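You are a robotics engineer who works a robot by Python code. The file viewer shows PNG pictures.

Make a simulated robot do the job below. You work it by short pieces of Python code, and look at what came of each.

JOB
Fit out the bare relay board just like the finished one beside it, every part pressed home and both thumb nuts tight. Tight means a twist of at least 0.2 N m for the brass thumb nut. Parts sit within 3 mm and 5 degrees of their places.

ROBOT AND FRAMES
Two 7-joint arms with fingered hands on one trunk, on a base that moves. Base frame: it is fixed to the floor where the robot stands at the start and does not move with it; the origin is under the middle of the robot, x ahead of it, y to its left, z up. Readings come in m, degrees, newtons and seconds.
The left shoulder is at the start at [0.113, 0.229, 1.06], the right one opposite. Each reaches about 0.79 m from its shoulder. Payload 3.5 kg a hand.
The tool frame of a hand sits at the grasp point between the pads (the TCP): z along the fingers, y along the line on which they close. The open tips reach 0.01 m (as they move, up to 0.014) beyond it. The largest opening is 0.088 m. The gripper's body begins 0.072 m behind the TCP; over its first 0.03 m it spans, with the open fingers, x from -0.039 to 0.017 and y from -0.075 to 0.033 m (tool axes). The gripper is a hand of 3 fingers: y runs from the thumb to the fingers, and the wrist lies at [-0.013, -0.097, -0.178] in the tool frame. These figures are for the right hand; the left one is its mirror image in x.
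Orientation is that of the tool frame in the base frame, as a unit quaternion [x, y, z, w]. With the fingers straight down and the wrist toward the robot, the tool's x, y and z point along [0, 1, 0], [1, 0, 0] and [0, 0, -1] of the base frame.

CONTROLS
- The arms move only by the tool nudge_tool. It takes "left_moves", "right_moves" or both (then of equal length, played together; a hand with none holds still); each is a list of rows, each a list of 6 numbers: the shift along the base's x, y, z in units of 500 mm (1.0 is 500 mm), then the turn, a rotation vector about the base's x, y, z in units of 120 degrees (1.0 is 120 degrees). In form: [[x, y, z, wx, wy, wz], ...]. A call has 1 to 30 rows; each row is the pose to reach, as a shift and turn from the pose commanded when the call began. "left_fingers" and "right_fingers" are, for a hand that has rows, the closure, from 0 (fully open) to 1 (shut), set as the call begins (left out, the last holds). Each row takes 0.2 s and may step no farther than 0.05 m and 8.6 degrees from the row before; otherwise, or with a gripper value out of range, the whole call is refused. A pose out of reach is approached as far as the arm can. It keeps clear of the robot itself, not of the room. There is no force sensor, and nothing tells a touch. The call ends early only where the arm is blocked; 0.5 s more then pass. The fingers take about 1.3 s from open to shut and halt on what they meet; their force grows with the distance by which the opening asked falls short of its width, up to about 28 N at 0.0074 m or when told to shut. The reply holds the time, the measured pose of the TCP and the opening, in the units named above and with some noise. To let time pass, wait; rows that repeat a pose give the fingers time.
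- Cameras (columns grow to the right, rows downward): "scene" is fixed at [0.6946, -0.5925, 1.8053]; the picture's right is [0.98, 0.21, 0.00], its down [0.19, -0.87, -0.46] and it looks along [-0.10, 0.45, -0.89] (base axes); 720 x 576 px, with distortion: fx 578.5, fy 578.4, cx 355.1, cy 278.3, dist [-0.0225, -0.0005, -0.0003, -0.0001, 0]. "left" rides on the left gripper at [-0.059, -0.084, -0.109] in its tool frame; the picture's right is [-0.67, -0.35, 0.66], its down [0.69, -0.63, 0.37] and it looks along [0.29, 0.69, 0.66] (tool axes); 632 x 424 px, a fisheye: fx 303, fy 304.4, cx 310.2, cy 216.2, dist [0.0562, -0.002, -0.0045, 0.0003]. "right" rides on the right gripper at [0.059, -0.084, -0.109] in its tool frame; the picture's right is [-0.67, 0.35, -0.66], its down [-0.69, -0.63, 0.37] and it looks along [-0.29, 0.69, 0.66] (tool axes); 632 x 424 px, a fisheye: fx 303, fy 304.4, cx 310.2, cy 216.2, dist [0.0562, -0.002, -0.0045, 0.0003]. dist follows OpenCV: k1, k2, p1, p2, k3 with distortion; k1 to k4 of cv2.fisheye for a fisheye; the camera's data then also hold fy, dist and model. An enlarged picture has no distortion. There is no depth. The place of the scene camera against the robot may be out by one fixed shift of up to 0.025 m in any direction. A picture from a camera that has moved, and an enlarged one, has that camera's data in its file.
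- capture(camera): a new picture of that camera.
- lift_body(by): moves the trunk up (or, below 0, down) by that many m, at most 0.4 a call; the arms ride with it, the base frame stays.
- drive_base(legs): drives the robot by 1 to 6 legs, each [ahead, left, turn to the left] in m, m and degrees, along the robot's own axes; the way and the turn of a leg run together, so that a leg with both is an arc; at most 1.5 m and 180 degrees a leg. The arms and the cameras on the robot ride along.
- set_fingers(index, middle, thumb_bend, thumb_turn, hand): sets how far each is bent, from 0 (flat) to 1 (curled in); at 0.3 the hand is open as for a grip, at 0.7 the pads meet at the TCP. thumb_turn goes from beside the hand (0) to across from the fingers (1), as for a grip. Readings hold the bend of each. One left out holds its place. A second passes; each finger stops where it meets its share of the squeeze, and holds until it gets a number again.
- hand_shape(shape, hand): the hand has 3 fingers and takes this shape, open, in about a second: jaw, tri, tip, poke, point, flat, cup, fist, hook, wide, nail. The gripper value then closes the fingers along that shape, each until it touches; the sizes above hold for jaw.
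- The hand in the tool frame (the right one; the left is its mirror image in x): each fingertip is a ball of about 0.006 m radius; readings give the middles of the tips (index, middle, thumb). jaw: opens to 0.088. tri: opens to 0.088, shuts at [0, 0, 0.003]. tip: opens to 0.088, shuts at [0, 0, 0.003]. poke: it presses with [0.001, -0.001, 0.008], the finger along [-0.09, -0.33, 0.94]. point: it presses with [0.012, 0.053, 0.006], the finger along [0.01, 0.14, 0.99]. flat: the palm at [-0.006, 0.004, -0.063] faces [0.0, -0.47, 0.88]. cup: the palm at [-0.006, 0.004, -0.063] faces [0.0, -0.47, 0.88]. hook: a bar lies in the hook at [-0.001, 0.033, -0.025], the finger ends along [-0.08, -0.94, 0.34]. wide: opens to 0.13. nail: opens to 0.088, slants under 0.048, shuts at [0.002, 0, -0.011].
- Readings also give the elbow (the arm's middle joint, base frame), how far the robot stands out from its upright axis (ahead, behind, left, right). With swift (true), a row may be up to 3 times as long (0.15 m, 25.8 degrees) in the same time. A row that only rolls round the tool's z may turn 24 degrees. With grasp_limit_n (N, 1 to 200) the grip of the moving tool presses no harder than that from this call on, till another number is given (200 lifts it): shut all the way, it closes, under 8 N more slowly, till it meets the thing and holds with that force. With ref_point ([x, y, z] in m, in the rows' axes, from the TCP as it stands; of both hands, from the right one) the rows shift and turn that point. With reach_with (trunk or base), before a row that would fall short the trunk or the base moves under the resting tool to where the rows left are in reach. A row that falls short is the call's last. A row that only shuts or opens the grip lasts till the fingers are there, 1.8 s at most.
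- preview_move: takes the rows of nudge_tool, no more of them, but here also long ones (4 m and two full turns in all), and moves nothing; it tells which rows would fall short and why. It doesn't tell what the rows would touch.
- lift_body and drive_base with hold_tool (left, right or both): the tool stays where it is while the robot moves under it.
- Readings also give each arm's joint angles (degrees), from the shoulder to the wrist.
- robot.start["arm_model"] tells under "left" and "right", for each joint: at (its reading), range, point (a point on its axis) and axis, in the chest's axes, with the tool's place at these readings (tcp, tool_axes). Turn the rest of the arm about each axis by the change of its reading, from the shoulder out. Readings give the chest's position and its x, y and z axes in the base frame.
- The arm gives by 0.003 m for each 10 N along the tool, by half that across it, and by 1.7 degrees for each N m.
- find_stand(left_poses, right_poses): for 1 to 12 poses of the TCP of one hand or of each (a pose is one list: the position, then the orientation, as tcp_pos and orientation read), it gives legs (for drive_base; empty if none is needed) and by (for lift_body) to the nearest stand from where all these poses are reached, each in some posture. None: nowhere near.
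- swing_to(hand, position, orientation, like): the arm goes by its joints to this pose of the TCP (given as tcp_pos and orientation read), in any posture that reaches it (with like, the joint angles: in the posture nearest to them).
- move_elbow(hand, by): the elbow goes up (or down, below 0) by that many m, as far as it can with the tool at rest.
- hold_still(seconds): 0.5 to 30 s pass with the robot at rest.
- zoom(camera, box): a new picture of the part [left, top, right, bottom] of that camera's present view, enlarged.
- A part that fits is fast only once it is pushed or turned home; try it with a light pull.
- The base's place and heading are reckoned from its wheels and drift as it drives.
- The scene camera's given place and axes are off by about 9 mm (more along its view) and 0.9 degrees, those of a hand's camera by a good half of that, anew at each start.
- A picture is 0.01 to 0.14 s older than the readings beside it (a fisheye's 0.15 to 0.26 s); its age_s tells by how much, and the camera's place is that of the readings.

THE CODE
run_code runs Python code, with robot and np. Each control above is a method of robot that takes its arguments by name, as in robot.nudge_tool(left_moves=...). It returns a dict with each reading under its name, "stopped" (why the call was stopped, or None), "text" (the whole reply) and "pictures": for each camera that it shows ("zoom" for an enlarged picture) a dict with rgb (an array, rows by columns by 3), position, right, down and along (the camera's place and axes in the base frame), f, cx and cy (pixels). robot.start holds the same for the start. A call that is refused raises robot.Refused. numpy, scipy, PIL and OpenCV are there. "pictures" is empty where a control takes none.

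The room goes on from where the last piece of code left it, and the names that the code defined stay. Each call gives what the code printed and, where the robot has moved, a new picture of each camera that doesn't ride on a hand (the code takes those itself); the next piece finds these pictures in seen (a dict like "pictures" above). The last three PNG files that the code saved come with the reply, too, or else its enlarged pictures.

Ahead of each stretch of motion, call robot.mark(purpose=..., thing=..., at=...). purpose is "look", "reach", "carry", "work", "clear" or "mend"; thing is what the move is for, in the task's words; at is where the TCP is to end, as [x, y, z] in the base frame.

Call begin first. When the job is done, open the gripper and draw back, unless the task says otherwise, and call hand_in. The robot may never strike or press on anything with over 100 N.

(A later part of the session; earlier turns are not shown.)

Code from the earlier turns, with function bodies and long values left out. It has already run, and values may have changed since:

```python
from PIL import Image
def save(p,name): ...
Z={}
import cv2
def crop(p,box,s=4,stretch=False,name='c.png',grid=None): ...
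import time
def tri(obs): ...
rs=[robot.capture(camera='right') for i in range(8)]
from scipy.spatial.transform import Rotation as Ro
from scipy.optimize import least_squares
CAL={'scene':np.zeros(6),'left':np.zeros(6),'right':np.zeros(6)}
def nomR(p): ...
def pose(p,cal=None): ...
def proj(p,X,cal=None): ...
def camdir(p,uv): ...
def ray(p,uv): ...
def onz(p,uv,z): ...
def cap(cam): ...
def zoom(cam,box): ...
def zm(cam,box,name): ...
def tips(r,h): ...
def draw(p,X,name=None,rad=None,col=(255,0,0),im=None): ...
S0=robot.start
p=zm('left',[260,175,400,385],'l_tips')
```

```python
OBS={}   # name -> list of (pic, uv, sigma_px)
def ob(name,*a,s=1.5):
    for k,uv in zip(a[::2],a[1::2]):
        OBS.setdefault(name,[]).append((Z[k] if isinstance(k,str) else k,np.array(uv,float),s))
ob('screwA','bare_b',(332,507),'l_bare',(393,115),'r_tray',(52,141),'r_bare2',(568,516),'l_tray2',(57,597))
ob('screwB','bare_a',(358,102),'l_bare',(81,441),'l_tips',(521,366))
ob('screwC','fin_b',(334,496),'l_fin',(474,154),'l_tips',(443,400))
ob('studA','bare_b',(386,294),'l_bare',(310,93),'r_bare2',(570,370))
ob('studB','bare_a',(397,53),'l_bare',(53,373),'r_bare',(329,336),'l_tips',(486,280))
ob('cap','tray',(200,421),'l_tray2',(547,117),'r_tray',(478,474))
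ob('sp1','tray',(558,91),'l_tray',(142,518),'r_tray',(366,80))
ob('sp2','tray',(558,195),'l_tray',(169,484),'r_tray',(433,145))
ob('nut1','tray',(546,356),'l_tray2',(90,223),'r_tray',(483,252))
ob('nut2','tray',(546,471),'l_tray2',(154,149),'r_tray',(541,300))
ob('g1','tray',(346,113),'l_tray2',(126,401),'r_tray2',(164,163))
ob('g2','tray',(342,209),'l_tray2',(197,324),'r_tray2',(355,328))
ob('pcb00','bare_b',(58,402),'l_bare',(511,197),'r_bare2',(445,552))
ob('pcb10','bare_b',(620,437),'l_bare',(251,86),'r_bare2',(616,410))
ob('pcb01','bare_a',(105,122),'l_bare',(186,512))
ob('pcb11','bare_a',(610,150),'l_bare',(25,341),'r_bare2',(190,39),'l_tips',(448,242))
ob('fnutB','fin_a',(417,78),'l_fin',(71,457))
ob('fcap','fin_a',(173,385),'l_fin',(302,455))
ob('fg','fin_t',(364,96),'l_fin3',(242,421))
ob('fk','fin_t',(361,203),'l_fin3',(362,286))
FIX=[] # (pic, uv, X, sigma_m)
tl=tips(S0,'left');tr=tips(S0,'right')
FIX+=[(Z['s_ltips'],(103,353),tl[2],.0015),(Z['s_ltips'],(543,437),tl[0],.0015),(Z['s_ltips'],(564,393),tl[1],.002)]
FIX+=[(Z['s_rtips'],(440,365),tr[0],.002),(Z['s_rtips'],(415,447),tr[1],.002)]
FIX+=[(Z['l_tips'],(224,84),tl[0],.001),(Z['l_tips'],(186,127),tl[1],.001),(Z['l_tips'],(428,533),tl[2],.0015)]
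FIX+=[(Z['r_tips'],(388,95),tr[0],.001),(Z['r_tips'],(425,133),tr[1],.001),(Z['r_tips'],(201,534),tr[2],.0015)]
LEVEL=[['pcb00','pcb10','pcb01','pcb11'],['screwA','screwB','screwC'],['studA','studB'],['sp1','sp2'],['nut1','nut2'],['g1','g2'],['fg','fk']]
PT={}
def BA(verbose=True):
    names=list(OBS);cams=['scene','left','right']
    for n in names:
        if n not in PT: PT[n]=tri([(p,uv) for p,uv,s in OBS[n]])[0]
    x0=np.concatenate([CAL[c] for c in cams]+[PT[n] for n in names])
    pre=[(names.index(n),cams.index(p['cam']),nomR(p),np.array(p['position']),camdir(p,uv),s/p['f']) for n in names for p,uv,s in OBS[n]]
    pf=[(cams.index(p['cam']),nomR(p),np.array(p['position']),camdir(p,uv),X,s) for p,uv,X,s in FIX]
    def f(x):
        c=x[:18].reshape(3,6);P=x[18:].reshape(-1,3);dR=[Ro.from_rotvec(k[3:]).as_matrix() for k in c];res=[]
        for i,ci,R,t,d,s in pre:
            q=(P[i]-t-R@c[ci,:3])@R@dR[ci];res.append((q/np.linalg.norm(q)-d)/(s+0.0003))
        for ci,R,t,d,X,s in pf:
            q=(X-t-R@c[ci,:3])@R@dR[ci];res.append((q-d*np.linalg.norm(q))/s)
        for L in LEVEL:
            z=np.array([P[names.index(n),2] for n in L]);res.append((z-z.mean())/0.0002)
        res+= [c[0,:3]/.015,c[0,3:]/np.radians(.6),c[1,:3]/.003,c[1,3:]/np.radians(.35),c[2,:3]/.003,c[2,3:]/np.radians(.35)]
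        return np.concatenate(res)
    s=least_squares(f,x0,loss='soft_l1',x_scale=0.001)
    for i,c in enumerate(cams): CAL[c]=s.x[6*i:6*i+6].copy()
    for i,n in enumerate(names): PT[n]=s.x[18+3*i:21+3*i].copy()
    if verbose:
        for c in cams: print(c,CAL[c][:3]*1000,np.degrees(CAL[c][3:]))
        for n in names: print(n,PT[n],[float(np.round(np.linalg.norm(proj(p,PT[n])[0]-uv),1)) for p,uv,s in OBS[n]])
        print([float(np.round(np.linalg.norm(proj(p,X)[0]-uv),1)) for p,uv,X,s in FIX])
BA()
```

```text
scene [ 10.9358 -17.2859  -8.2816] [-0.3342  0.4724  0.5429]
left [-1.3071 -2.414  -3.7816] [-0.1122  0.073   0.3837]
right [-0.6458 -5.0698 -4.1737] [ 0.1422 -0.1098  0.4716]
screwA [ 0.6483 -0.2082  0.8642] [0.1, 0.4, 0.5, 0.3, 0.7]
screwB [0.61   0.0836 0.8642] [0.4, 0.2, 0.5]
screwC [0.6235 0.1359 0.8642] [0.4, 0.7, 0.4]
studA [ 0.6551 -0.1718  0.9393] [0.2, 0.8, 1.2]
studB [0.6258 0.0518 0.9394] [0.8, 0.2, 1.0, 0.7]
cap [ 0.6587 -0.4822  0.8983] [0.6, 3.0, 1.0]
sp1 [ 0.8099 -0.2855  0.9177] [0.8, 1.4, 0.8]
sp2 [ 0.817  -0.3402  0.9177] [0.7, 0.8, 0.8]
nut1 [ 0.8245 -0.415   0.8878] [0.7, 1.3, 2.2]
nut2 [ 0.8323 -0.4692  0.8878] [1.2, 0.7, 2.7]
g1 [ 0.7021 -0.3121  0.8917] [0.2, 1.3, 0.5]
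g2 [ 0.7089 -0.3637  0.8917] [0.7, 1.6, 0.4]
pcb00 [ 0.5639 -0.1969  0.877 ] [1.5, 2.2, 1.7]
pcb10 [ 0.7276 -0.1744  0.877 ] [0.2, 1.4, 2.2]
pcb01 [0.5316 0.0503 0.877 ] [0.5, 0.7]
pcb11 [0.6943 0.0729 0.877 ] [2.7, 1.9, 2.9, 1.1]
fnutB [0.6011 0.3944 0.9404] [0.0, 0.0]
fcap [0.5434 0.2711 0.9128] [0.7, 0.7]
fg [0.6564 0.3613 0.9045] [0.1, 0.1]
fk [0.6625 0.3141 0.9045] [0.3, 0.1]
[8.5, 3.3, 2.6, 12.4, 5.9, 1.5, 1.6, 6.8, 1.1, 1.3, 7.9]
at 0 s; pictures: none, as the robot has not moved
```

```python
def Rz(a): return Ro.from_euler('z',a,degrees=True).as_matrix()
def ortho(p,C,yaw,hw,hh,res):
    # top view at the height of C; picture right = +x', up = +y'
    nx=int(round(2*hw/res));ny=int(round(2*hh/res))
    u=(np.arange(nx)-(nx-1)/2)*res;v=-(np.arange(ny)-(ny-1)/2)*res
    U,V=np.meshgrid(u,v);X=np.stack([U.ravel(),V.ravel(),0*U.ravel()],1)@Rz(yaw).T+np.array(C)
    m=proj(p,X).astype(np.float32).reshape(ny,nx,2)
    return cv2.remap(np.asarray(p['rgb']).astype(np.uint8),m[...,0],m[...,1],cv2.INTER_CUBIC)
def gridim(im,res,step=0.01,col=(255,255,0)):
    im=im.copy();ny,nx=im.shape[:2];ov=im.copy()
    for k in range(-40,41):
        x=int(round((nx-1)/2+k*step/res));y=int(round((ny-1)/2-k*step/res))
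        if 0<=x<nx: cv2.line(ov,(x,0),(x,ny),col,1);cv2.putText(im,str(int(round(k*step*1000))),(x+1,10),0,0.3,(255,0,0),1)
        if 0<=y<ny: cv2.line(ov,(0,y),(nx,y),col,1);cv2.putText(im,str(int(round(k*step*1000))),(0,y-1),0,0.3,(255,0,0),1)
    return cv2.addWeighted(im,0.8,ov,0.2,0)
BC=np.mean([PT[k] for k in ['pcb00','pcb10','pcb01','pcb11']],0);print(BC)
# socket top height by two views
for nm,a,b in [('relay water near-left',(344,292),(297,199)),('control -y -x',(165,293),(410,214))]:
    print(nm,tri([(Z['bare_b'],a),(Z['l_bare'],b)]))
for z in [0.885]:
    C=BC.copy();C[2]=z
    a=ortho(Z['bare'],C,7.6,0.095,0.135,0.00025);b=ortho(Z['l_bare'],C,7.6,0.095,0.135,0.00025)
    Image.fromarray(gridim(a,0.00025)).save('a.png');Image.fromarray(gridim(b,0.00025)).save('b.png')
```

```text
[ 0.6294 -0.062   0.877 ]
relay water near-left (array([ 0.6417, -0.1365,  0.8659]), [np.float64(4.4), np.float64(4.4)])
control -y -x (array([ 0.5874, -0.1594,  0.8841]), [np.float64(0.4), np.float64(0.4)])
at 0 s; pictures: a.png, b.png
```

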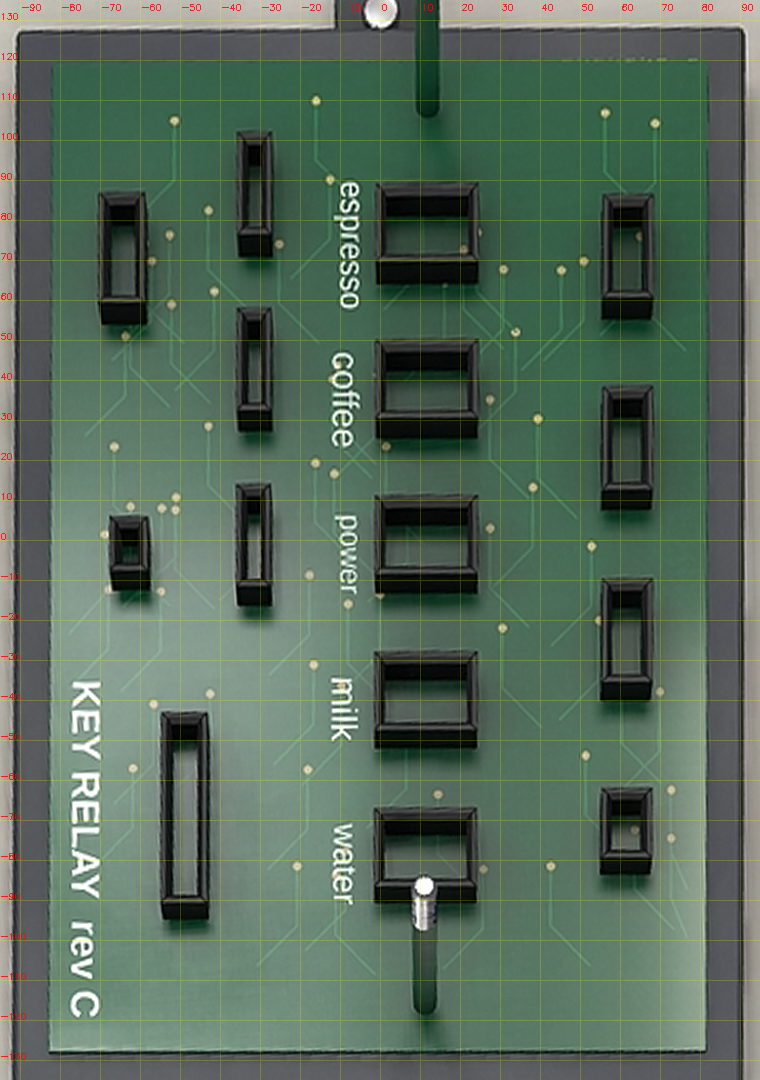

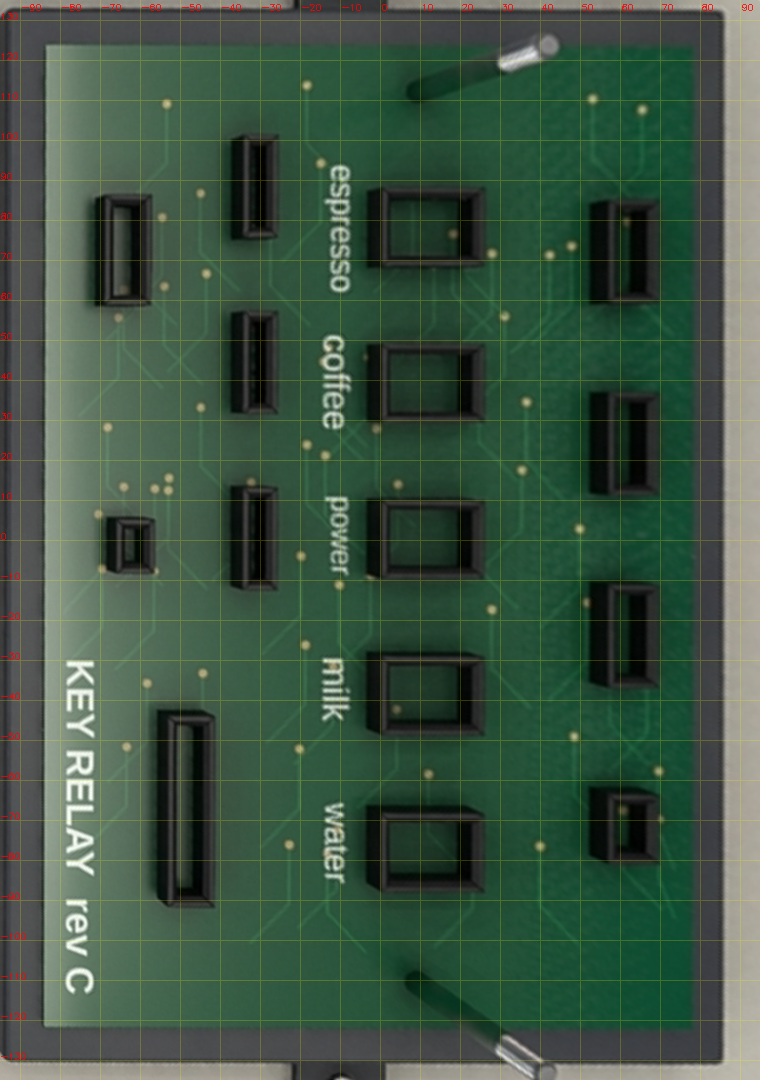

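```python
R0=np.array([[0,1,0],[1,0,0],[0,0,-1.]])
def Rt(yaw): return Rz(yaw)@R0
def q(yaw): return [float(v) for v in Ro.from_matrix(Rt(yaw)).as_quat()]
def B(x,y,z,yaw=7.6): 
    v=BC+Rz(yaw)@np.array([x/1000,y/1000,0]);v[2]=z;return v
cov=[onz(Z['bare'],uv,0.88) for uv in [(612,116),(622,493)]];print(cov, tri([(Z['bare'],(612,116)),(Z['l_tips'],(369,132)),(Z['r_bare2'],(372,40))]),tri([(Z['bare'],(622,493)),(Z['l_bare'],(131,51))]))
P=[[0.8323,-0.4692,0.885],[0.8323,-0.4692,0.97],[0.81,-0.285,0.91],[0.6,-0.38,0.885],[0.79,-0.06,0.88],[0.79,-0.06,0.99],list(B(62,72,0.9)),list(B(12,113,1.0)),list(B(-64,72,0.89)),list(B(12,-113,0.94))]
r=robot.find_stand(right_poses=[[float(v) for v in p]+q(7.6) for p in P]);print(r['text'])
def row(cur,Rc,p,R):
    return [float(v) for v in np.r_[(np.array(p)-cur)/0.5,np.degrees(Ro.from_matrix(R@Rc.T).as_rotvec())/120]]
cur=np.array(S0['right_tcp_pos'])
for p in P:
    print(np.array(p),robot.preview_move(right_moves=[row(cur,R0,p,Rt(7.6))])['text'])
```

```text
[array([0.8032, 0.0737, 0.88  ]), array([ 0.8331, -0.1502,  0.88  ])] (array([0.8029, 0.0745, 0.8783]), [np.float64(0.6), np.float64(1.0), np.float64(0.5)]) (array([ 0.8333, -0.1492,  0.8772]), [np.float64(0.3), np.float64(0.3)])
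legs: [[0.225, 0.0, 0.0]]
by: 0.0
[ 0.8323 -0.4692  0.885 ] right hand would fall short: row 1 (row 1: the arm is stretched; short by 0.098 m and 2.0 degrees; no clear posture reaches the last pose from here; it does with the base 0.2 m ahead and 0.0 to the left; with reach_with the robot looks for a place from which the rows are in reach)
right fingertips at the last pose, as now bent (base frame): [[0.88, -0.456, 0.885], [0.883, -0.47, 0.884], [0.782, -0.474, 0.886]]
[ 0.8323 -0.4692  0.97  ] right hand would fall short: row 1 (row 1: the arm is stretched; short by 0.104 m and 2.0 degrees; no clear posture reaches the last pose from here; it does with the base 0.2 m ahead and 0.0 to the left; with reach_with the robot looks for a place from which the rows are in reach)
right fingertips at the last pose, as now bent (base frame): [[0.88, -0.456, 0.97], [0.883, -0.47, 0.969], [0.782, -0.474, 0.971]]
[ 0.81  -0.285  0.91 ] right hand would fall short: row 1 (row 1: the arm is stretched; short by 0.016 m and 0.0 degrees; the last pose is in reach with the trunk moved by -0.05 m; with reach_with the robot looks for a place from which the rows are in reach)
right fingertips at the last pose, as now bent (base frame): [[0.858, -0.272, 0.91], [0.86, -0.286, 0.909], [0.76, -0.29, 0.911]]
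[ 0.6   -0.38   0.885] every row is in reach
right fingertips at the last pose, as now bent (base frame): [[0.648, -0.367, 0.885], [0.65, -0.381, 0.884], [0.55, -0.385, 0.886]]
[ 0.79 -0.06  0.88] right hand would fall short: row 1 (row 1: the arm is stretched; short by 0.007 m and 0.0 degrees; the last pose is in reach with the trunk moved by -0.05 m; with reach_with the robot looks for a place from which the rows are in reach)
right fingertips at the last pose, as now bent (base frame): [[0.838, -0.047, 0.88], [0.84, -0.061, 0.879], [0.74, -0.065, 0.881]]
[ 0.79 -0.06  0.99] right hand would fall short: row 1 (row 1: the arm is stretched; short by 0.023 m and 0.0 degrees; no clear posture reaches the last pose from here; it does with the base 0.1 m ahead and 0.0 to the left; it does with the tool turned by [24.0, -18.0, 0.0] degrees about the base axes; with reach_with the robot looks for a place from which the rows are in reach)
right fingertips at the last pose, as now bent (base frame): [[0.838, -0.047, 0.99], [0.84, -0.061, 0.989], [0.74, -0.065, 0.991]]
[0.6813 0.0175 0.9   ] every row is in reach
right fingertips at the last pose, as now bent (base frame): [[0.729, 0.031, 0.9], [0.732, 0.017, 0.899], [0.631, 0.013, 0.901]]
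[0.6263 0.0516 1.    ] right hand would fall short: row 1 (row 1: the arm would meet the other arm; short by 0.03 m and 0.0 degrees; the last pose is in reach with the trunk moved by 0.05 m; with reach_with the robot looks for a place from which the rows are in reach)
right fingertips at the last pose, as now bent (base frame): [[0.674, 0.065, 1.0], [0.677, 0.051, 0.999], [0.576, 0.047, 1.001]]
[0.5564 0.0009 0.89  ] every row is in reach
right fingertips at the last pose, as now bent (base frame): [[0.604, 0.014, 0.89], [0.607, 0.0, 0.889], [0.506, -0.004, 0.891]]
[ 0.6562 -0.1725  0.94  ] every row is in reach
right fingertips at the last pose, as now bent (base frame): [[0.704, -0.159, 0.94], [0.707, -0.173, 0.939], [0.606, -0.177, 0.941]]
at 0 s; pictures: scene
```

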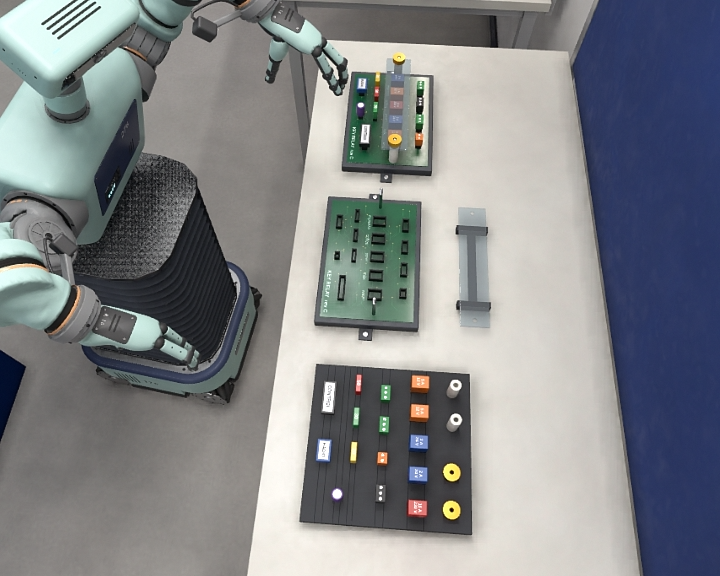

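```python
def look(cam,X,half=0.02,name=None):
    # zoom on a world point
    p0=FULL[cam];R,t=pose(p0)
    pts=np.array(X)+half*np.array([[a,b,0] for a in(-1,1) for b in(-1,1)])@R.T if cam=='scene' else np.array(X)+half*np.array([[np.cos(a),np.sin(a)] for a in np.arange(8)*np.pi/4])@perp(np.array(X)-t)
    uv=proj(p0,pts);H,W=p0['rgb'].shape[:2]
    b=[max(0,uv[:,0].min()),max(0,uv[:,1].min()),min(W,uv[:,0].max()),min(H,uv[:,1].max())]
    p=zoom(cam,b)
    if name: Z[name]=p;save(p,name+'.png')
    return p
def perp(d):
    d=d/np.linalg.norm(d);a=np.cross(d,[0.1,0.2,1]);a/=np.linalg.norm(a);return np.array([a,np.cross(d,a)])
FULL={c:cap(c) for c in ['scene','left','right']}
tp={'ctl':(175,127),'radio':(161,287),'cap':(200,421),'f50':(265,83),'f30':(258,185),'f20':(249,292),'g1':(346,113),'g2':(342,209),'or':(337,311),'bk':(331,418),
 'ro1':(451,79),'ro2':(448,170),'rb1':(446,263),'rb2':(444,360),'rr':(442,463)}
rp={'ctl':(231,347),'radio':(362,448),'cap':(478,474),'f50':(237,249),'f30':(322,319),'f20':(400,383),'g1':(287,218),'g2':(359,281),'or':(427,339),'bk':(489,394),
 'ro1':(313,131),'ro2':(374,189),'rb1':(434,244),'rb2':(488,293),'rr':(540,343)}
TOP={}
for k in tp:
    TOP[k],e=tri([(Z['tray'],tp[k]),(Z['r_tray'],rp[k])]);print(k,TOP[k],e)
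for k in ['sp1','sp2','nut1','nut2']: TOP[k]=PT[k].copy()
print('tray corner',tri([(Z['tray'],(136,27)),(Z['l_tray2'],(313,551)),(Z['r_tray'],(78,321))]))
def sheet(ims,n):
    h=max(i.shape[0] for i in ims);w=max(i.shape[1] for i in ims)
    out=np.zeros((h*((len(ims)+n-1)//n),w*n,3),np.uint8)
    for j,i in enumerate(ims): out[h*(j//n):h*(j//n)+i.shape[0],w*(j%n):w*(j%n)+i.shape[1]]=i
    return out
SV={k:look('scene',TOP[k],0.04) for k in TOP}
ims=[gridim(ortho(SV[k],TOP[k],7.6,0.015,0.03 if k=='ctl' else 0.02,0.000125),0.000125,0.005) for k in ['ctl','radio','cap','f50','g1','or','ro1','sp1','nut1','bk']]
Image.fromarray(sheet(ims,5)).save('a.png')
```

```text
ctl [ 0.6124 -0.3369  0.8864] [np.float64(0.0), np.float64(0.0)]
radio [ 0.6239 -0.4208  0.8857] [np.float64(0.1), np.float64(0.1)]
cap [ 0.6587 -0.4821  0.8977] [np.float64(0.3), np.float64(0.3)]
f50 [ 0.6557 -0.3054  0.8938] [np.float64(0.3), np.float64(0.3)]
f30 [ 0.6631 -0.3606  0.8937] [np.float64(0.2), np.float64(0.2)]
f20 [ 0.6697 -0.4156  0.8944] [np.float64(0.0), np.float64(0.0)]
g1 [ 0.7021 -0.3116  0.8908] [np.float64(0.2), np.float64(0.2)]
g2 [ 0.7091 -0.3631  0.8901] [np.float64(0.1), np.float64(0.1)]
or [ 0.7159 -0.4152  0.8905] [np.float64(0.1), np.float64(0.1)]
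bk [ 0.7223 -0.4672  0.8901] [np.float64(0.3), np.float64(0.3)]
ro1 [ 0.7541 -0.2866  0.905 ] [np.float64(0.6), np.float64(0.6)]
ro2 [ 0.7603 -0.3342  0.9034] [np.float64(0.5), np.float64(0.5)]
rb1 [ 0.7666 -0.3822  0.9036] [np.float64(0.4), np.float64(0.4)]
rb2 [ 0.7732 -0.4289  0.9032] [np.float64(1.2), np.float64(1.2)]
rr [ 0.7796 -0.4772  0.902 ] [np.float64(0.8), np.float64(0.8)]
tray corner (array([ 0.5768, -0.2811,  0.8705]), [np.float64(0.4), np.float64(1.7), np.float64(1.4)])
at 0 s; pictures: a.png
```

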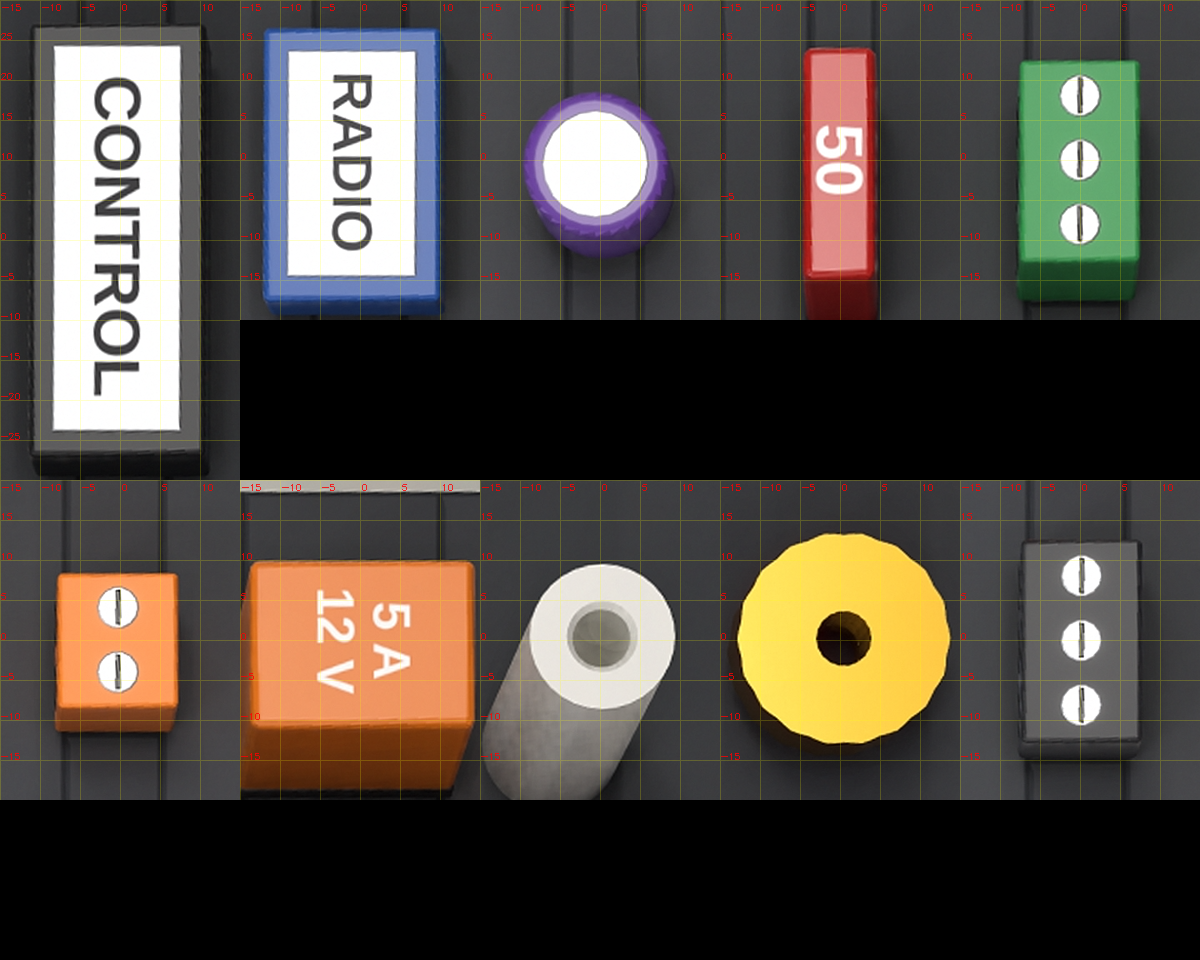

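```python
a=look('right',(TOP['nut1']+TOP['sp2'])/2,0.05,'r_nut')
b=look('left',(TOP['nut1']+TOP['sp2'])/2,0.05,'l_nut')
c=look('left',PT['fnutB']-[0,0,0.02],0.04,'l_fnut')
```

```text
at 0 s; pictures: r_nut.png, l_nut.png, l_fnut.png
```

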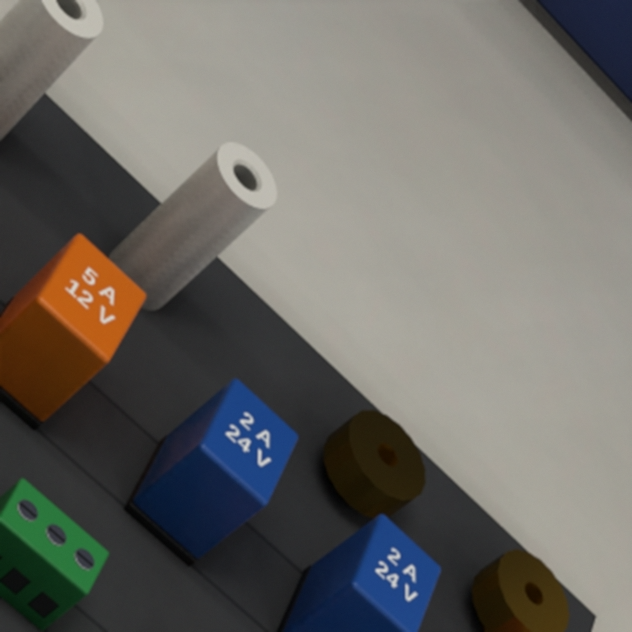

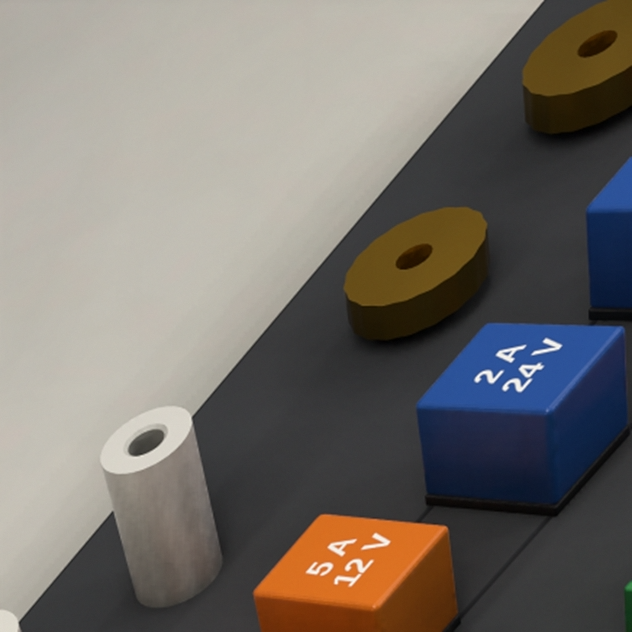

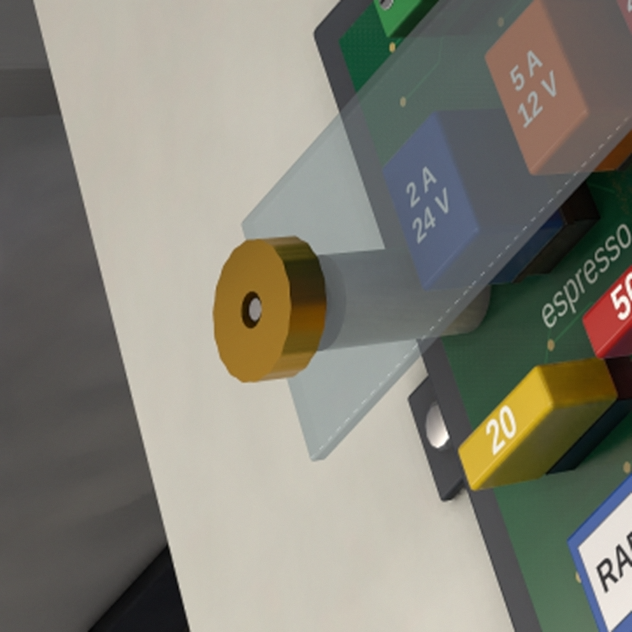

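```python
cur=np.array(S0['right_tcp_pos'])
def prev(rows):
    t=robot.preview_move(right_moves=rows)['text'].split('\n')[0]
    return 'ok' if 'every row' in t else t[30:125]
tests={'nut2':[0.8323,-0.4692,0.885],'nut2up':[0.8323,-0.4692,0.98],'cover':[0.818,-0.037,0.875],'coverup':[0.818,-0.037,0.97],'radio':list(B(-64,72,0.89)),'ctl':list(B(-48,-68,0.89)),'radioT':[0.612,-0.337,0.88]}
for d in [(0.16,0),(0.19,0),(0.22,0),(0.19,-0.05),(0.19,0.05)]:
    print(d)
    for k,p in tests.items():
        print('  ',k,prev([row(cur,R0,np.array(p)-[d[0],d[1],0],Rt(7.6))]))
    for k,p in {'sA':B(12,-113,0.935),'sB':B(12,113,0.935)}.items():
        o=[]
        for sgn in (1,-1):
            last=None
            for a in range(15,181,15):
                pp=np.array(p)-[d[0],d[1],0]
                if prev([row(cur,R0,pp,Rt(0))]+[row(cur,R0,pp,Rt(sgn*b)) for b in range(15,a+1,15)])!='ok': break
                last=sgn*a
            o.append(last)
        print('  ',k,o)
```

```text
(0.16, 0)
   nut2 ok
   nut2up ok
   cover ok
   coverup ok
   radio ow 1 (row 1: joint 2 at its end (1 is at the shoulder); short by 0.116 m and 3.0 degrees; anoth
   ctl ok
   radioT ok
   sA [120, -90]
   sB [150, -60]
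(0.19, 0)
   nut2 ok
   nut2up ok
   cover ok
   coverup ok
   radio ow 1 (row 1: joint 2 at its end (1 is at the shoulder); short by 0.115 m and 2.0 degrees; anoth
   ctl ok
   radioT ok
   sA [120, -90]
   sB [150, -60]
(0.22, 0)
   nut2 ok
   nut2up ok
   cover ok
   coverup ok
   radio ow 1 (row 1: joint 4 at its end (1 is at the shoulder); short by 0.182 m and 3.0 degrees; anoth
   ctl ow 1 (row 1: joint 4 at its end (1 is at the shoulder); short by 0.129 m and 3.0 degrees; the l
   radioT ow 1 (row 1: joint 2, 4 at its end (1 is at the shoulder); short by 0.022 m and 1.0 degrees; an
   sA [120, -90]
   sB [150, -45]
(0.19, -0.05)
   nut2 ok
   nut2up ok
   cover ok
   coverup ok
   radio ow 1 (row 1: joint 2 at its end (1 is at the shoulder); short by 0.167 m and 2.0 degrees; anoth
   ctl ow 1 (row 1: joint 2 at its end (1 is at the shoulder); short by 0.028 m and 1.0 degrees; the l
   radioT ok
   sA [135, -90]
   sB [165, -45]
(0.19, 0.05)
   nut2 ok
   nut2up ok
   cover ok
   coverup ok
   radio ow 1 (row 1: joint 2, 4 at its end (1 is at the shoulder); short by 0.066 m and 1.0 degrees; th
   ctl ow 1 (row 1: joint 4 at its end (1 is at the shoulder); short by 0.043 m and 1.0 degrees; the l
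   radioT ok
   sA [120, -75]
   sB [150, -60]
at 0 s; pictures: scene
```

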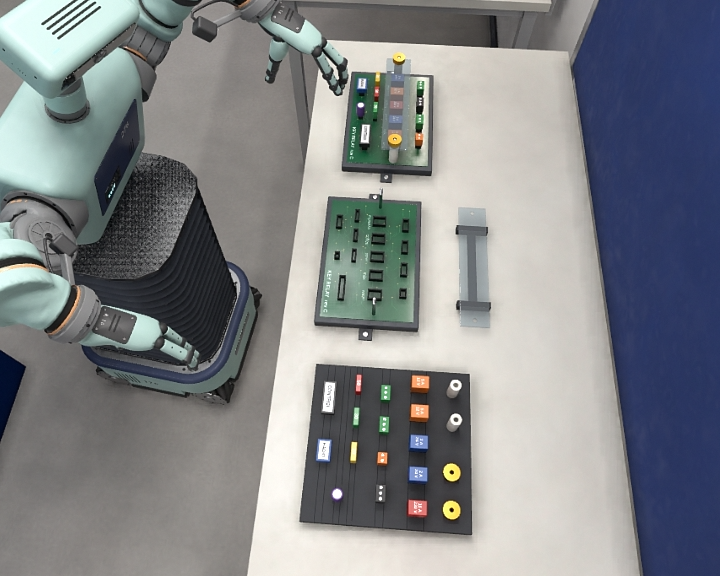

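```python
def pv(path,d,h=0):
    rows=[]
    for p,yaw in path:
        pp=Rz(-h)@(np.array(p)-[d[0],d[1],0]);rows.append(row(cur,R0,pp,Rt(yaw-h)))
    t=robot.preview_move(right_moves=rows)['text'].split('\n')[0]
    return 'ok' if 'every row' in t else t[29:110]
up=np.array([0,0,0.08])
def pk(a,b): return [(np.array(a)+up,7.6),(a,7.6),(np.array(a)+up,7.6),(np.array(b)+up,7.6),(b,7.6)]
T2={'nut2':pk([0.8323,-0.4692,0.885],B(12,113,0.935)),'rr':pk([0.78,-0.477,0.895],B(12,0,0.91)),'cover':pk([0.818,-0.037,0.875],B(12,0,0.925)),'radio':pk([0.624,-0.42,0.88],B(-64,72,0.893)),'f20':pk([0.67,-0.415,0.885],B(-31,88,0.9)),'ctl':pk([0.612,-0.337,0.88],B(-48,-68,0.893))}
for d,h in [((0.11,0),0),((0.125,0),0),((0.14,0),0),((0.14,0.04),0),((0.12,0.0),7.6),((0.14,-0.02),7.6),((0.13,0.03),-7)]:
    print(d,h)
    for k,p in T2.items():
        o=pv(p,d,h)
        if o!='ok': print('   ',k,o)
```

```text
(0.11, 0) 0
    nut2 row 4, 5 (row 4: the arm would meet the other arm; short by 0.07 m and 0.0 degree
(0.125, 0) 0
(0.14, 0) 0
(0.14, 0.04) 0
(0.12, 0.0) 7.6
(0.14, -0.02) 7.6
(0.13, 0.03) -7
    nut2 row 1, 3, 4, 5 (row 1: the arm is stretched; short by 0.007 m and 0.0 degrees; an
at 0 s; pictures: scene
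```

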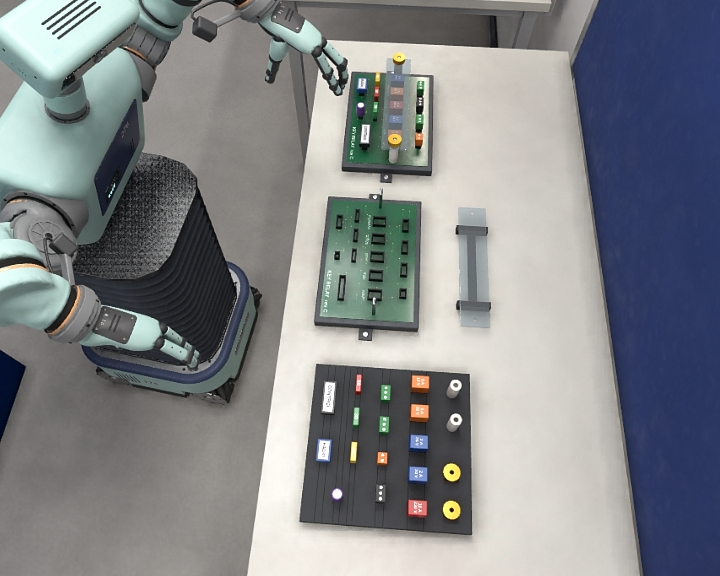

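```python
from scipy import ndimage as ndi
SB=[zoom('scene',b) for b in ([322,190,424,270],[315,255,421,335])]
def best(ps,X):
    bs=None
    for p in ps:
        uv=proj(p,X)[0];H,W=p['rgb'].shape[:2];m=min(uv[0],uv[1],W-uv[0],H-uv[1])
        if bs is None or m>bs[0]: bs=(m,p)
    return bs
def via_find(p,X,rad=0.003,res=0.0001):
    im=ortho(p,X,0,rad+.002,rad+.002,res).astype(float)
    s=im[...,0]-0.5*im[...,2]-0.2*im[...,1];s=ndi.gaussian_filter(s,2)
    s-=np.median(s);n=s.shape[0];c=(n-1)/2
    yy,xx=np.mgrid[:n,:n];ss=ndi.gaussian_filter(s,4)*(np.hypot(xx-c,yy-c)<rad/res)
    iy,ix=np.unravel_index(ss.argmax(),s.shape);pk=s[iy,ix]
    if pk<18: return None
    lab,_=ndi.label(s>pk*0.5);m=lab==lab[iy,ix];area=m.sum()*res*res*1e6
    if not 2.2<area<6.5: return None
    w=np.clip(s-0.35*pk,0,0.4*pk)*ndi.binary_dilation(m,iterations=3)
    cx=(w*xx).sum()/w.sum();cy=(w*yy).sum()/w.sum()
    cov=np.cov(np.array([xx[m],yy[m]]));ev=np.linalg.eigvalsh(cov)
    if ev[1]/ev[0]>1.9: return None
    return np.array(X)+[(cx-c)*res,-(cy-c)*res,0]
vl=[(-51,109),(-16,114),(56,111),(69,108),(-43,87),(-52,80),(-41,66),(-52,63),(31,72),(45,71),(34,56),(-66,27),(-43,33),(39,34),(38,17),(53,2),(-17,-5),(31,-18),(-16,-27),(-42,-35),(-56,-37),(-61,-53),(-18,-53),(-21,-78),(43,-78),(52,-50),(73,-58),(15,-60),(-16,23)]
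VIA=[]
for i,(x,y) in enumerate(vl):
    X=B(x,y,0.877);p=best(SB,X)[1];Y=via_find(p,X,0.002)
    if Y is None: print('no',x,y);continue
    n='v%d'%i;PT[n]=Y;OBS[n]=[(p,proj(p,Y)[0],0.4)];VIA.append(n)
def add_vias(cam,names=None,rad=0.002,half=0.03,verbose=True):
    FULL[cam]=cap(cam);ps=[];got=[]
    for n in (names or VIA):
        uv=proj(FULL[cam],PT[n])[0];H,W=FULL[cam]['rgb'].shape[:2]
        R,t=pose(FULL[cam]);d=PT[n]-t
        if not(8<uv[0]<W-8 and 8<uv[1]<H-8) or d@R[:,2]/np.linalg.norm(d)<0.45: continue
        b=best(ps,PT[n]) if ps else None
        if b is None or b[0]<40:
            ps.append(look(cam,PT[n],half));b=best(ps,PT[n])
        Y=via_find(b[1],PT[n],rad)
        if Y is not None:
            OBS[n].append((b[1],proj(b[1],Y)[0],0.5));got.append((Y-PT[n])[:2]*1000)
    if verbose: print(cam,len(got),'vias; mean',np.mean(got,0) if got else None,'sd',np.std(got,0) if got else None)
    return got
add_vias('left',half=0.06);add_vias('right',half=0.06);
```

```text
left 29 vias; mean [ 0.9574 -0.2033] sd [0.1664 0.3436]
right 15 vias; mean [ 0.7154 -0.2902] sd [0.2439 0.1834]
at 0 s; pictures: 327_zoom.png, 328_zoom.png, 329_zoom.png
```

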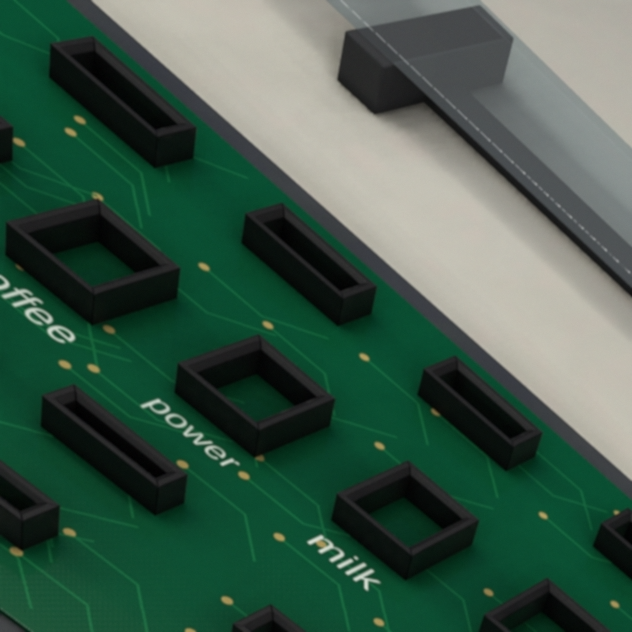

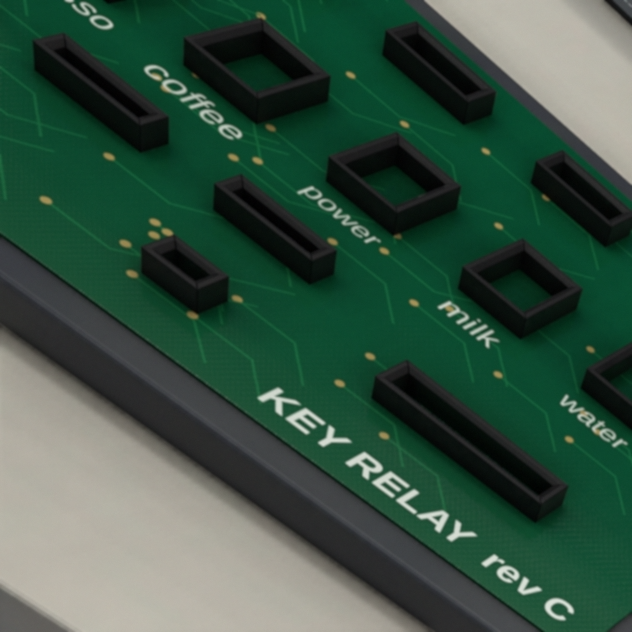

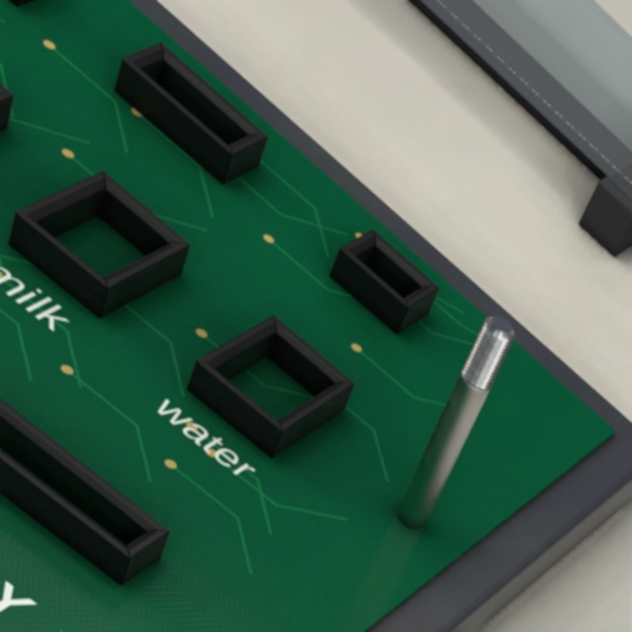

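```python
from scipy.sparse import lil_matrix
def feat(im,res):
    g=im.astype(np.float32);g=0.6*g.min(2)+0.4*g.mean(2)
    return ndi.gaussian_filter(g,0.00025/res)
TPL={}
def mk_tpl(n,p,X,hw,hh,yaw=7.6,res=0.0001):
    PT[n]=np.array(X,float);OBS[n]=[(p,proj(p,X)[0],0.4)];TPL[n]=(p,hw,hh,yaw)
def tpl_find(n,p,rad=0.003,res=0.0001):
    p0,hw,hh,yaw=TPL[n];X=PT[n]
    X0=onz(p0,OBS[n][0][1],X[2])
    t=feat(ortho(p0,X0,yaw,hw,hh,res),res);im=feat(ortho(p,X,yaw,hw+rad,hh+rad,res),res)
    c=cv2.matchTemplate(im,t,cv2.TM_CCOEFF_NORMED);iy,ix=np.unravel_index(c.argmax(),c.shape)
    if min(iy,ix)<1 or iy>=c.shape[0]-1 or ix>=c.shape[1]-1: return None,0
    dx=0.5*(c[iy,ix-1]-c[iy,ix+1])/(c[iy,ix-1]-2*c[iy,ix]+c[iy,ix+1]);dy=0.5*(c[iy-1,ix]-c[iy+1,ix])/(c[iy-1,ix]-2*c[iy,ix]+c[iy+1,ix])
    o=np.array([(ix+dx-(c.shape[1]-1)/2)*res,-(iy+dy-(c.shape[0]-1)/2)*res,0])
    return X+Rz(yaw)@o,float(c.max())
sz={'ctl':(.009,.025),'radio':(.009,.015),'cap':(.0065,.0065),'f50':(.0036,.007),'f30':(.0036,.007),'f20':(.0036,.007),'g1':(.005,.0115),'g2':(.005,.0115),'bk':(.005,.0115),'or':(.005,.0075),
 'ro1':(.009,.0085),'ro2':(.009,.0085),'rb1':(.009,.0085),'rb2':(.009,.0085),'rr':(.009,.0092)}
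for k in ['g1','g2','cap']: OBS.pop(k)
for k in sz: mk_tpl('t_'+k,SV[k],TOP[k],*sz[k])
TRAYPTS=['t_'+k for k in sz]
def add_tpl(cam,names,half=0.03,rad=0.003,thr=0.75,verbose=True):
    FULL[cam]=cap(cam);ps=[];got={}
    for n in names:
        uv=proj(FULL[cam],PT[n])[0];H,W=FULL[cam]['rgb'].shape[:2]
        R,t=pose(FULL[cam]);d=PT[n]-t
        if not(8<uv[0]<W-8 and 8<uv[1]<H-8) or d@R[:,2]/np.linalg.norm(d)<0.45: continue
        p=look(cam,PT[n],half)
        Y,c=tpl_find(n,p,rad)
        if c>thr: OBS[n].append((p,proj(p,Y)[0],0.6));got[n]=(np.round((Y-PT[n])[:2]*1000,1).tolist(),round(c,2))
    if verbose: print(cam,got)
    return got
add_tpl('left',TRAYPTS);add_tpl('right',TRAYPTS)
LEVEL=[VIA+['pcb00','pcb10','pcb01','pcb11'],['screwA','screwB','screwC'],['studA','studB'],['sp1','sp2'],['nut1','nut2'],['t_g1','t_g2','t_or','t_bk'],['t_f50','t_f30','t_f20'],['t_ro1','t_ro2','t_rb1','t_rb2','t_rr'],['fg','fk']]
STN={};PRE=set();PREOFF=np.zeros(3)
def stkey(p): return None if p['cam']=='scene' else (p['cam'],)+tuple(np.round(np.r_[p['position'],p['along']],4))
def pose(p,cal=None):
    c=(CAL[p['cam']] if cal is None else cal);R=nomR(p);t=np.array(p['position'],float);k=stkey(p)
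    if k in PRE: Q=Ro.from_rotvec([0,0,PREOFF[2]]).as_matrix();R=Q@R;t=Q@t+[PREOFF[0],PREOFF[1],0]
    if k in STN:
        s=STN[k];t=t+s[:3];R=Ro.from_rotvec(s[3:]).as_matrix()@R
    return R@Ro.from_rotvec(c[3:]).as_matrix(), t+R@c[:3]
DRIVEN=False
FIXPRE=list(FIX);FIX=[]
def BA(verbose=1,sst=(0.0004,0.12)):
    global PREOFF
    names=[n for n in OBS];cams=['scene','left','right'];ni={n:i for i,n in enumerate(names)}
    for n in names:
        if n not in PT: PT[n]=tri([(p,uv) for p,uv,s in OBS[n]])[0]
    ol=[(ni[n],p,uv,s/p['f']+0.0001,None,False) for n in names for p,uv,s in OBS[n]]
    ol+=[(-1,p,uv,s/np.linalg.norm(X-p['position']),X,True) for p,uv,X,s in FIXPRE]+[(-1,p,uv,s/np.linalg.norm(X-p['position']),X,False) for p,uv,X,s in FIX]
    sts=sorted({stkey(o[1]) for o in ol}-{None});si={k:i for i,k in enumerate(sts)}
    pi=np.array([o[0] for o in ol]);ci=np.array([cams.index(o[1]['cam']) for o in ol]);ki=np.array([si.get(stkey(o[1]),-1) for o in ol])
    Rn=np.array([nomR(o[1]) for o in ol]);tn=np.array([o[1]['position'] for o in ol],float);D=np.array([camdir(o[1],o[2]) for o in ol]);sg=np.array([o[3] for o in ol])
    XF=np.array([o[4] if o[4] is not None else np.zeros(3) for o in ol]);xpre=np.array([o[5] for o in ol]);cpre=np.array([stkey(o[1]) in PRE for o in ol])
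    ns=len(sts);o1=21;o2=o1+6*ns
    x0=np.concatenate([CAL[c] for c in cams]+[PREOFF]+[STN.get(k,np.zeros(6)) for k in sts]+[PT[n] for n in names])
    LV=[[ni[n] for n in L if n in ni] for L in LEVEL];LV=[L for L in LV if len(L)>1]
    pr=np.r_[[.015]*3,[np.radians(.6)]*3,([.004]*3+[np.radians(.35)]*3)*2,([.005,.005,.01] if DRIVEN else [1e-5]*3),([sst[0]]*3+[np.radians(sst[1])]*3)*ns]
    def err(x):
        c=x[:18].reshape(3,6);po=x[18:21];S=np.vstack([x[o1:o2].reshape(-1,6),np.zeros(6)]);P=x[o2:].reshape(-1,3)
        Q=Ro.from_rotvec([0,0,po[2]]).as_matrix();dt=np.array([po[0],po[1],0])
        R=np.where(cpre[:,None,None],Q@Rn,Rn);t=np.where(cpre[:,None],tn@Q.T+dt,tn)
        R=Ro.from_rotvec(S[:,3:]).as_matrix()[ki]@R;t=t+S[ki,:3]
        t=t+np.einsum('nij,nj->ni',R,c[ci,:3]);R=R@Ro.from_rotvec(c[:,3:]).as_matrix()[ci]
        X=np.where((pi>=0)[:,None],P[pi],np.where(xpre[:,None],XF@Q.T+dt,XF))
        v=np.einsum('ni,nij->nj',X-t,R);v/=np.linalg.norm(v,axis=1)[:,None]
        return (v-D)/sg[:,None],P
    def f(x,w):
        e,P=err(x)
        return np.concatenate([(e*w[:,None]).ravel(),x[:o2]/pr]+[(P[L,2]-P[L,2].mean())/0.0001 for L in LV])
    x=x0.copy()
    for it in range(7):
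        en=np.linalg.norm(err(x)[0],axis=1);w=1/np.sqrt(1+(en/(2 if it>1 else 6))**2)
        r0=f(x,w);J=np.empty((len(r0),len(x)))
        for j in range(len(x)):
            y=x.copy();y[j]+=1e-6;J[:,j]=(f(y,w)-r0)/1e-6
        H=J.T@J;x=x-np.linalg.solve(H+1e-3*np.eye(len(x)),J.T@r0)
    sd=np.sqrt(np.diag(np.linalg.inv(H+1e-3*np.eye(len(x)))))
    for i,c in enumerate(cams): CAL[c]=x[6*i:6*i+6].copy()
    PREOFF=x[18:21].copy()
    for k in sts: STN[k]=x[o1+6*si[k]:o1+6*si[k]+6].copy()
    for n in names: PT[n]=x[o2+3*ni[n]:o2+3*ni[n]+3].copy()
    en=np.linalg.norm(err(x)[0],axis=1)
    if verbose:
        for i,c in enumerate(cams): print(c,np.round(CAL[c][:3]*1000,2),np.round(np.degrees(CAL[c][3:]),3),'sd',np.round(sd[6*i:6*i+3]*1000,2),np.round(np.degrees(sd[6*i+3:6*i+6]),2))
        print('pre',PREOFF*[1000,1000,57.3],'median err',np.median(en),'bad',[(names[pi[i]] if pi[i]>=0 else 'fix',cams[ci[i]],round(en[i],1)) for i in np.where(en>3.5)[0]])
        for k in sts: print(k[0],np.array(k[1:4]),np.round(STN[k][:3]*1000,2),np.round(np.degrees(STN[k][3:]),3))
    if verbose>1:
        for n in names:
            if not n.startswith('v') or n=='v0': print(n,PT[n],np.round(sd[o2+3*ni[n]:o2+3*ni[n]+3]*1000,1))
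t0=time.time();BA(2);print(time.time()-t0)
Image.new('RGB',(8,8)).save('a.png')
```

```text
left {'t_ctl': ([1.7, -0.7], 0.97), 't_radio': ([2.3, -1.5], 0.97), 't_cap': ([2.3, -1.3], 0.98), 't_f50': ([1.2, -0.3], 0.97), 't_f30': ([1.5, -0.4], 0.87), 't_f20': ([1.1, 0.3], 0.78), 't_g1': ([1.0, -0.4], 0.88), 't_g2': ([1.5, -1.0], 0.9), 't_bk': ([1.8, -1.1], 0.95), 't_or': ([1.3, -0.6], 0.89), 't_ro1': ([-0.6, 1.0], 0.99), 't_ro2': ([0.6, -0.3], 0.99), 't_rb1': ([0.5, -0.2], 0.99), 't_rb2': ([0.9, -0.5], 0.99), 't_rr': ([1.9, -1.7], 0.99)}
right {'t_ctl': ([1.0, -0.4], 0.92), 't_radio': ([1.9, -0.6], 0.97), 't_cap': ([1.8, -0.6], 0.96), 't_f50': ([0.7, -0.4], 0.94), 't_f30': ([1.1, -0.4], 0.85), 't_f20': ([0.2, -0.0], 0.81), 't_bk': ([1.8, -0.7], 0.9), 't_ro1': ([-1.3, -0.5], 0.96), 't_ro2': ([0.7, -0.8], 0.96), 't_rb1': ([0.7, -0.7], 0.97), 't_rb2': ([1.2, -0.8], 0.96), 't_rr': ([2.9, -1.4], 0.94)}
scene [14.75 -7.88 -4.59] [0.265 0.129 0.836] sd [2.06 1.58 2.01] [0.09 0.12 0.13]
left [-0.93 -2.26 -7.12] [-0.186  0.028  0.557] sd [0.87 0.79 1.01] [0.17 0.15 0.14]
right [ 0.61 -6.32 -6.25] [-0.115 -0.392  0.424] sd [0.82 0.84 1.05] [0.16 0.15 0.14]
pre [ 0. -0.  0.] median err 0.22349922449212578 bad []
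left [ 0.4267 -0.0477  1.3283] [-0.03 -0.03  0.06] [ 0.051  0.036 -0.03 ]
right [ 0.3232 -0.3263  1.2313] [-0.    0.06  0.07] [ 0.059  0.027 -0.025]
screwA [ 0.645  -0.2075  0.8654] [1.2 0.8 1.7]
screwB [0.6073 0.0846 0.8654] [1.2 1.2 1.7]
screwC [0.6209 0.137  0.8654] [1.2 1.4 1.7]
studA [ 0.6526 -0.1716  0.9399] [1.1 0.8 1.5]
studB [0.6236 0.0525 0.9399] [1.1 1.1 1.5]
sp1 [ 0.8063 -0.2852  0.9177] [1.7 1.1 1.8]
sp2 [ 0.8131 -0.3398  0.9177] [1.8 1.2 1.8]
nut1 [ 0.8201 -0.4142  0.8881] [1.9 1.3 1.9]
nut2 [ 0.8275 -0.4681  0.8881] [1.9 1.4 1.9]
pcb00 [ 0.561  -0.1962  0.879 ] [1.  0.7 1.5]
pcb10 [ 0.7241 -0.1746  0.879 ] [1.3 0.9 1.5]
pcb01 [0.529  0.0513 0.879 ] [1.1 1.1 1.5]
pcb11 [0.6916 0.0729 0.879 ] [1.3 1.3 1.5]
fnutB [0.5995 0.3973 0.9415] [1.6 3.1 2.7]
fcap [0.5413 0.2736 0.9139] [1.4 2.7 2.9]
fg [0.6545 0.3631 0.906 ] [1.6 2.1 1.8]
fk [0.6605 0.3155 0.906 ] [1.5 1.9 1.8]
v0 [0.5612 0.0409 0.879 ] [1.  0.9 1.5]
t_ctl [ 0.6096 -0.3361  0.8884] [1.1 0.7 1.5]
t_radio [ 0.6211 -0.4197  0.8884] [1.2 0.9 1.5]
t_cap [ 0.6556 -0.4807  0.8999] [1.4 1.  1.5]
t_f50 [ 0.6528 -0.3049  0.8952] [1.1 0.7 1.5]
t_f30 [ 0.6601 -0.3598  0.8952] [1.2 0.8 1.5]
t_f20 [ 0.6665 -0.4145  0.8952] [1.3 0.9 1.5]
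t_g1 [ 0.6988 -0.3112  0.8921] [1.3 0.8 1.5]
t_g2 [ 0.7057 -0.3626  0.8921] [1.3 0.8 1.5]
t_bk [ 0.7186 -0.466   0.8921] [1.5 1.  1.5]
t_or [ 0.7124 -0.4144  0.8921] [1.4 0.9 1.5]
t_ro1 [ 0.7507 -0.2862  0.9044] [1.3 0.8 1.5]
t_ro2 [ 0.7567 -0.334   0.9044] [1.4 0.9 1.5]
t_rb1 [ 0.7628 -0.3817  0.9044] [1.5 0.9 1.5]
t_rb2 [ 0.7692 -0.4282  0.9044] [1.5 1.  1.5]
t_rr [ 0.7754 -0.4763  0.9044] [1.6 1.1 1.5]
0.591869592666626
at 0 s; pictures: a.png
```

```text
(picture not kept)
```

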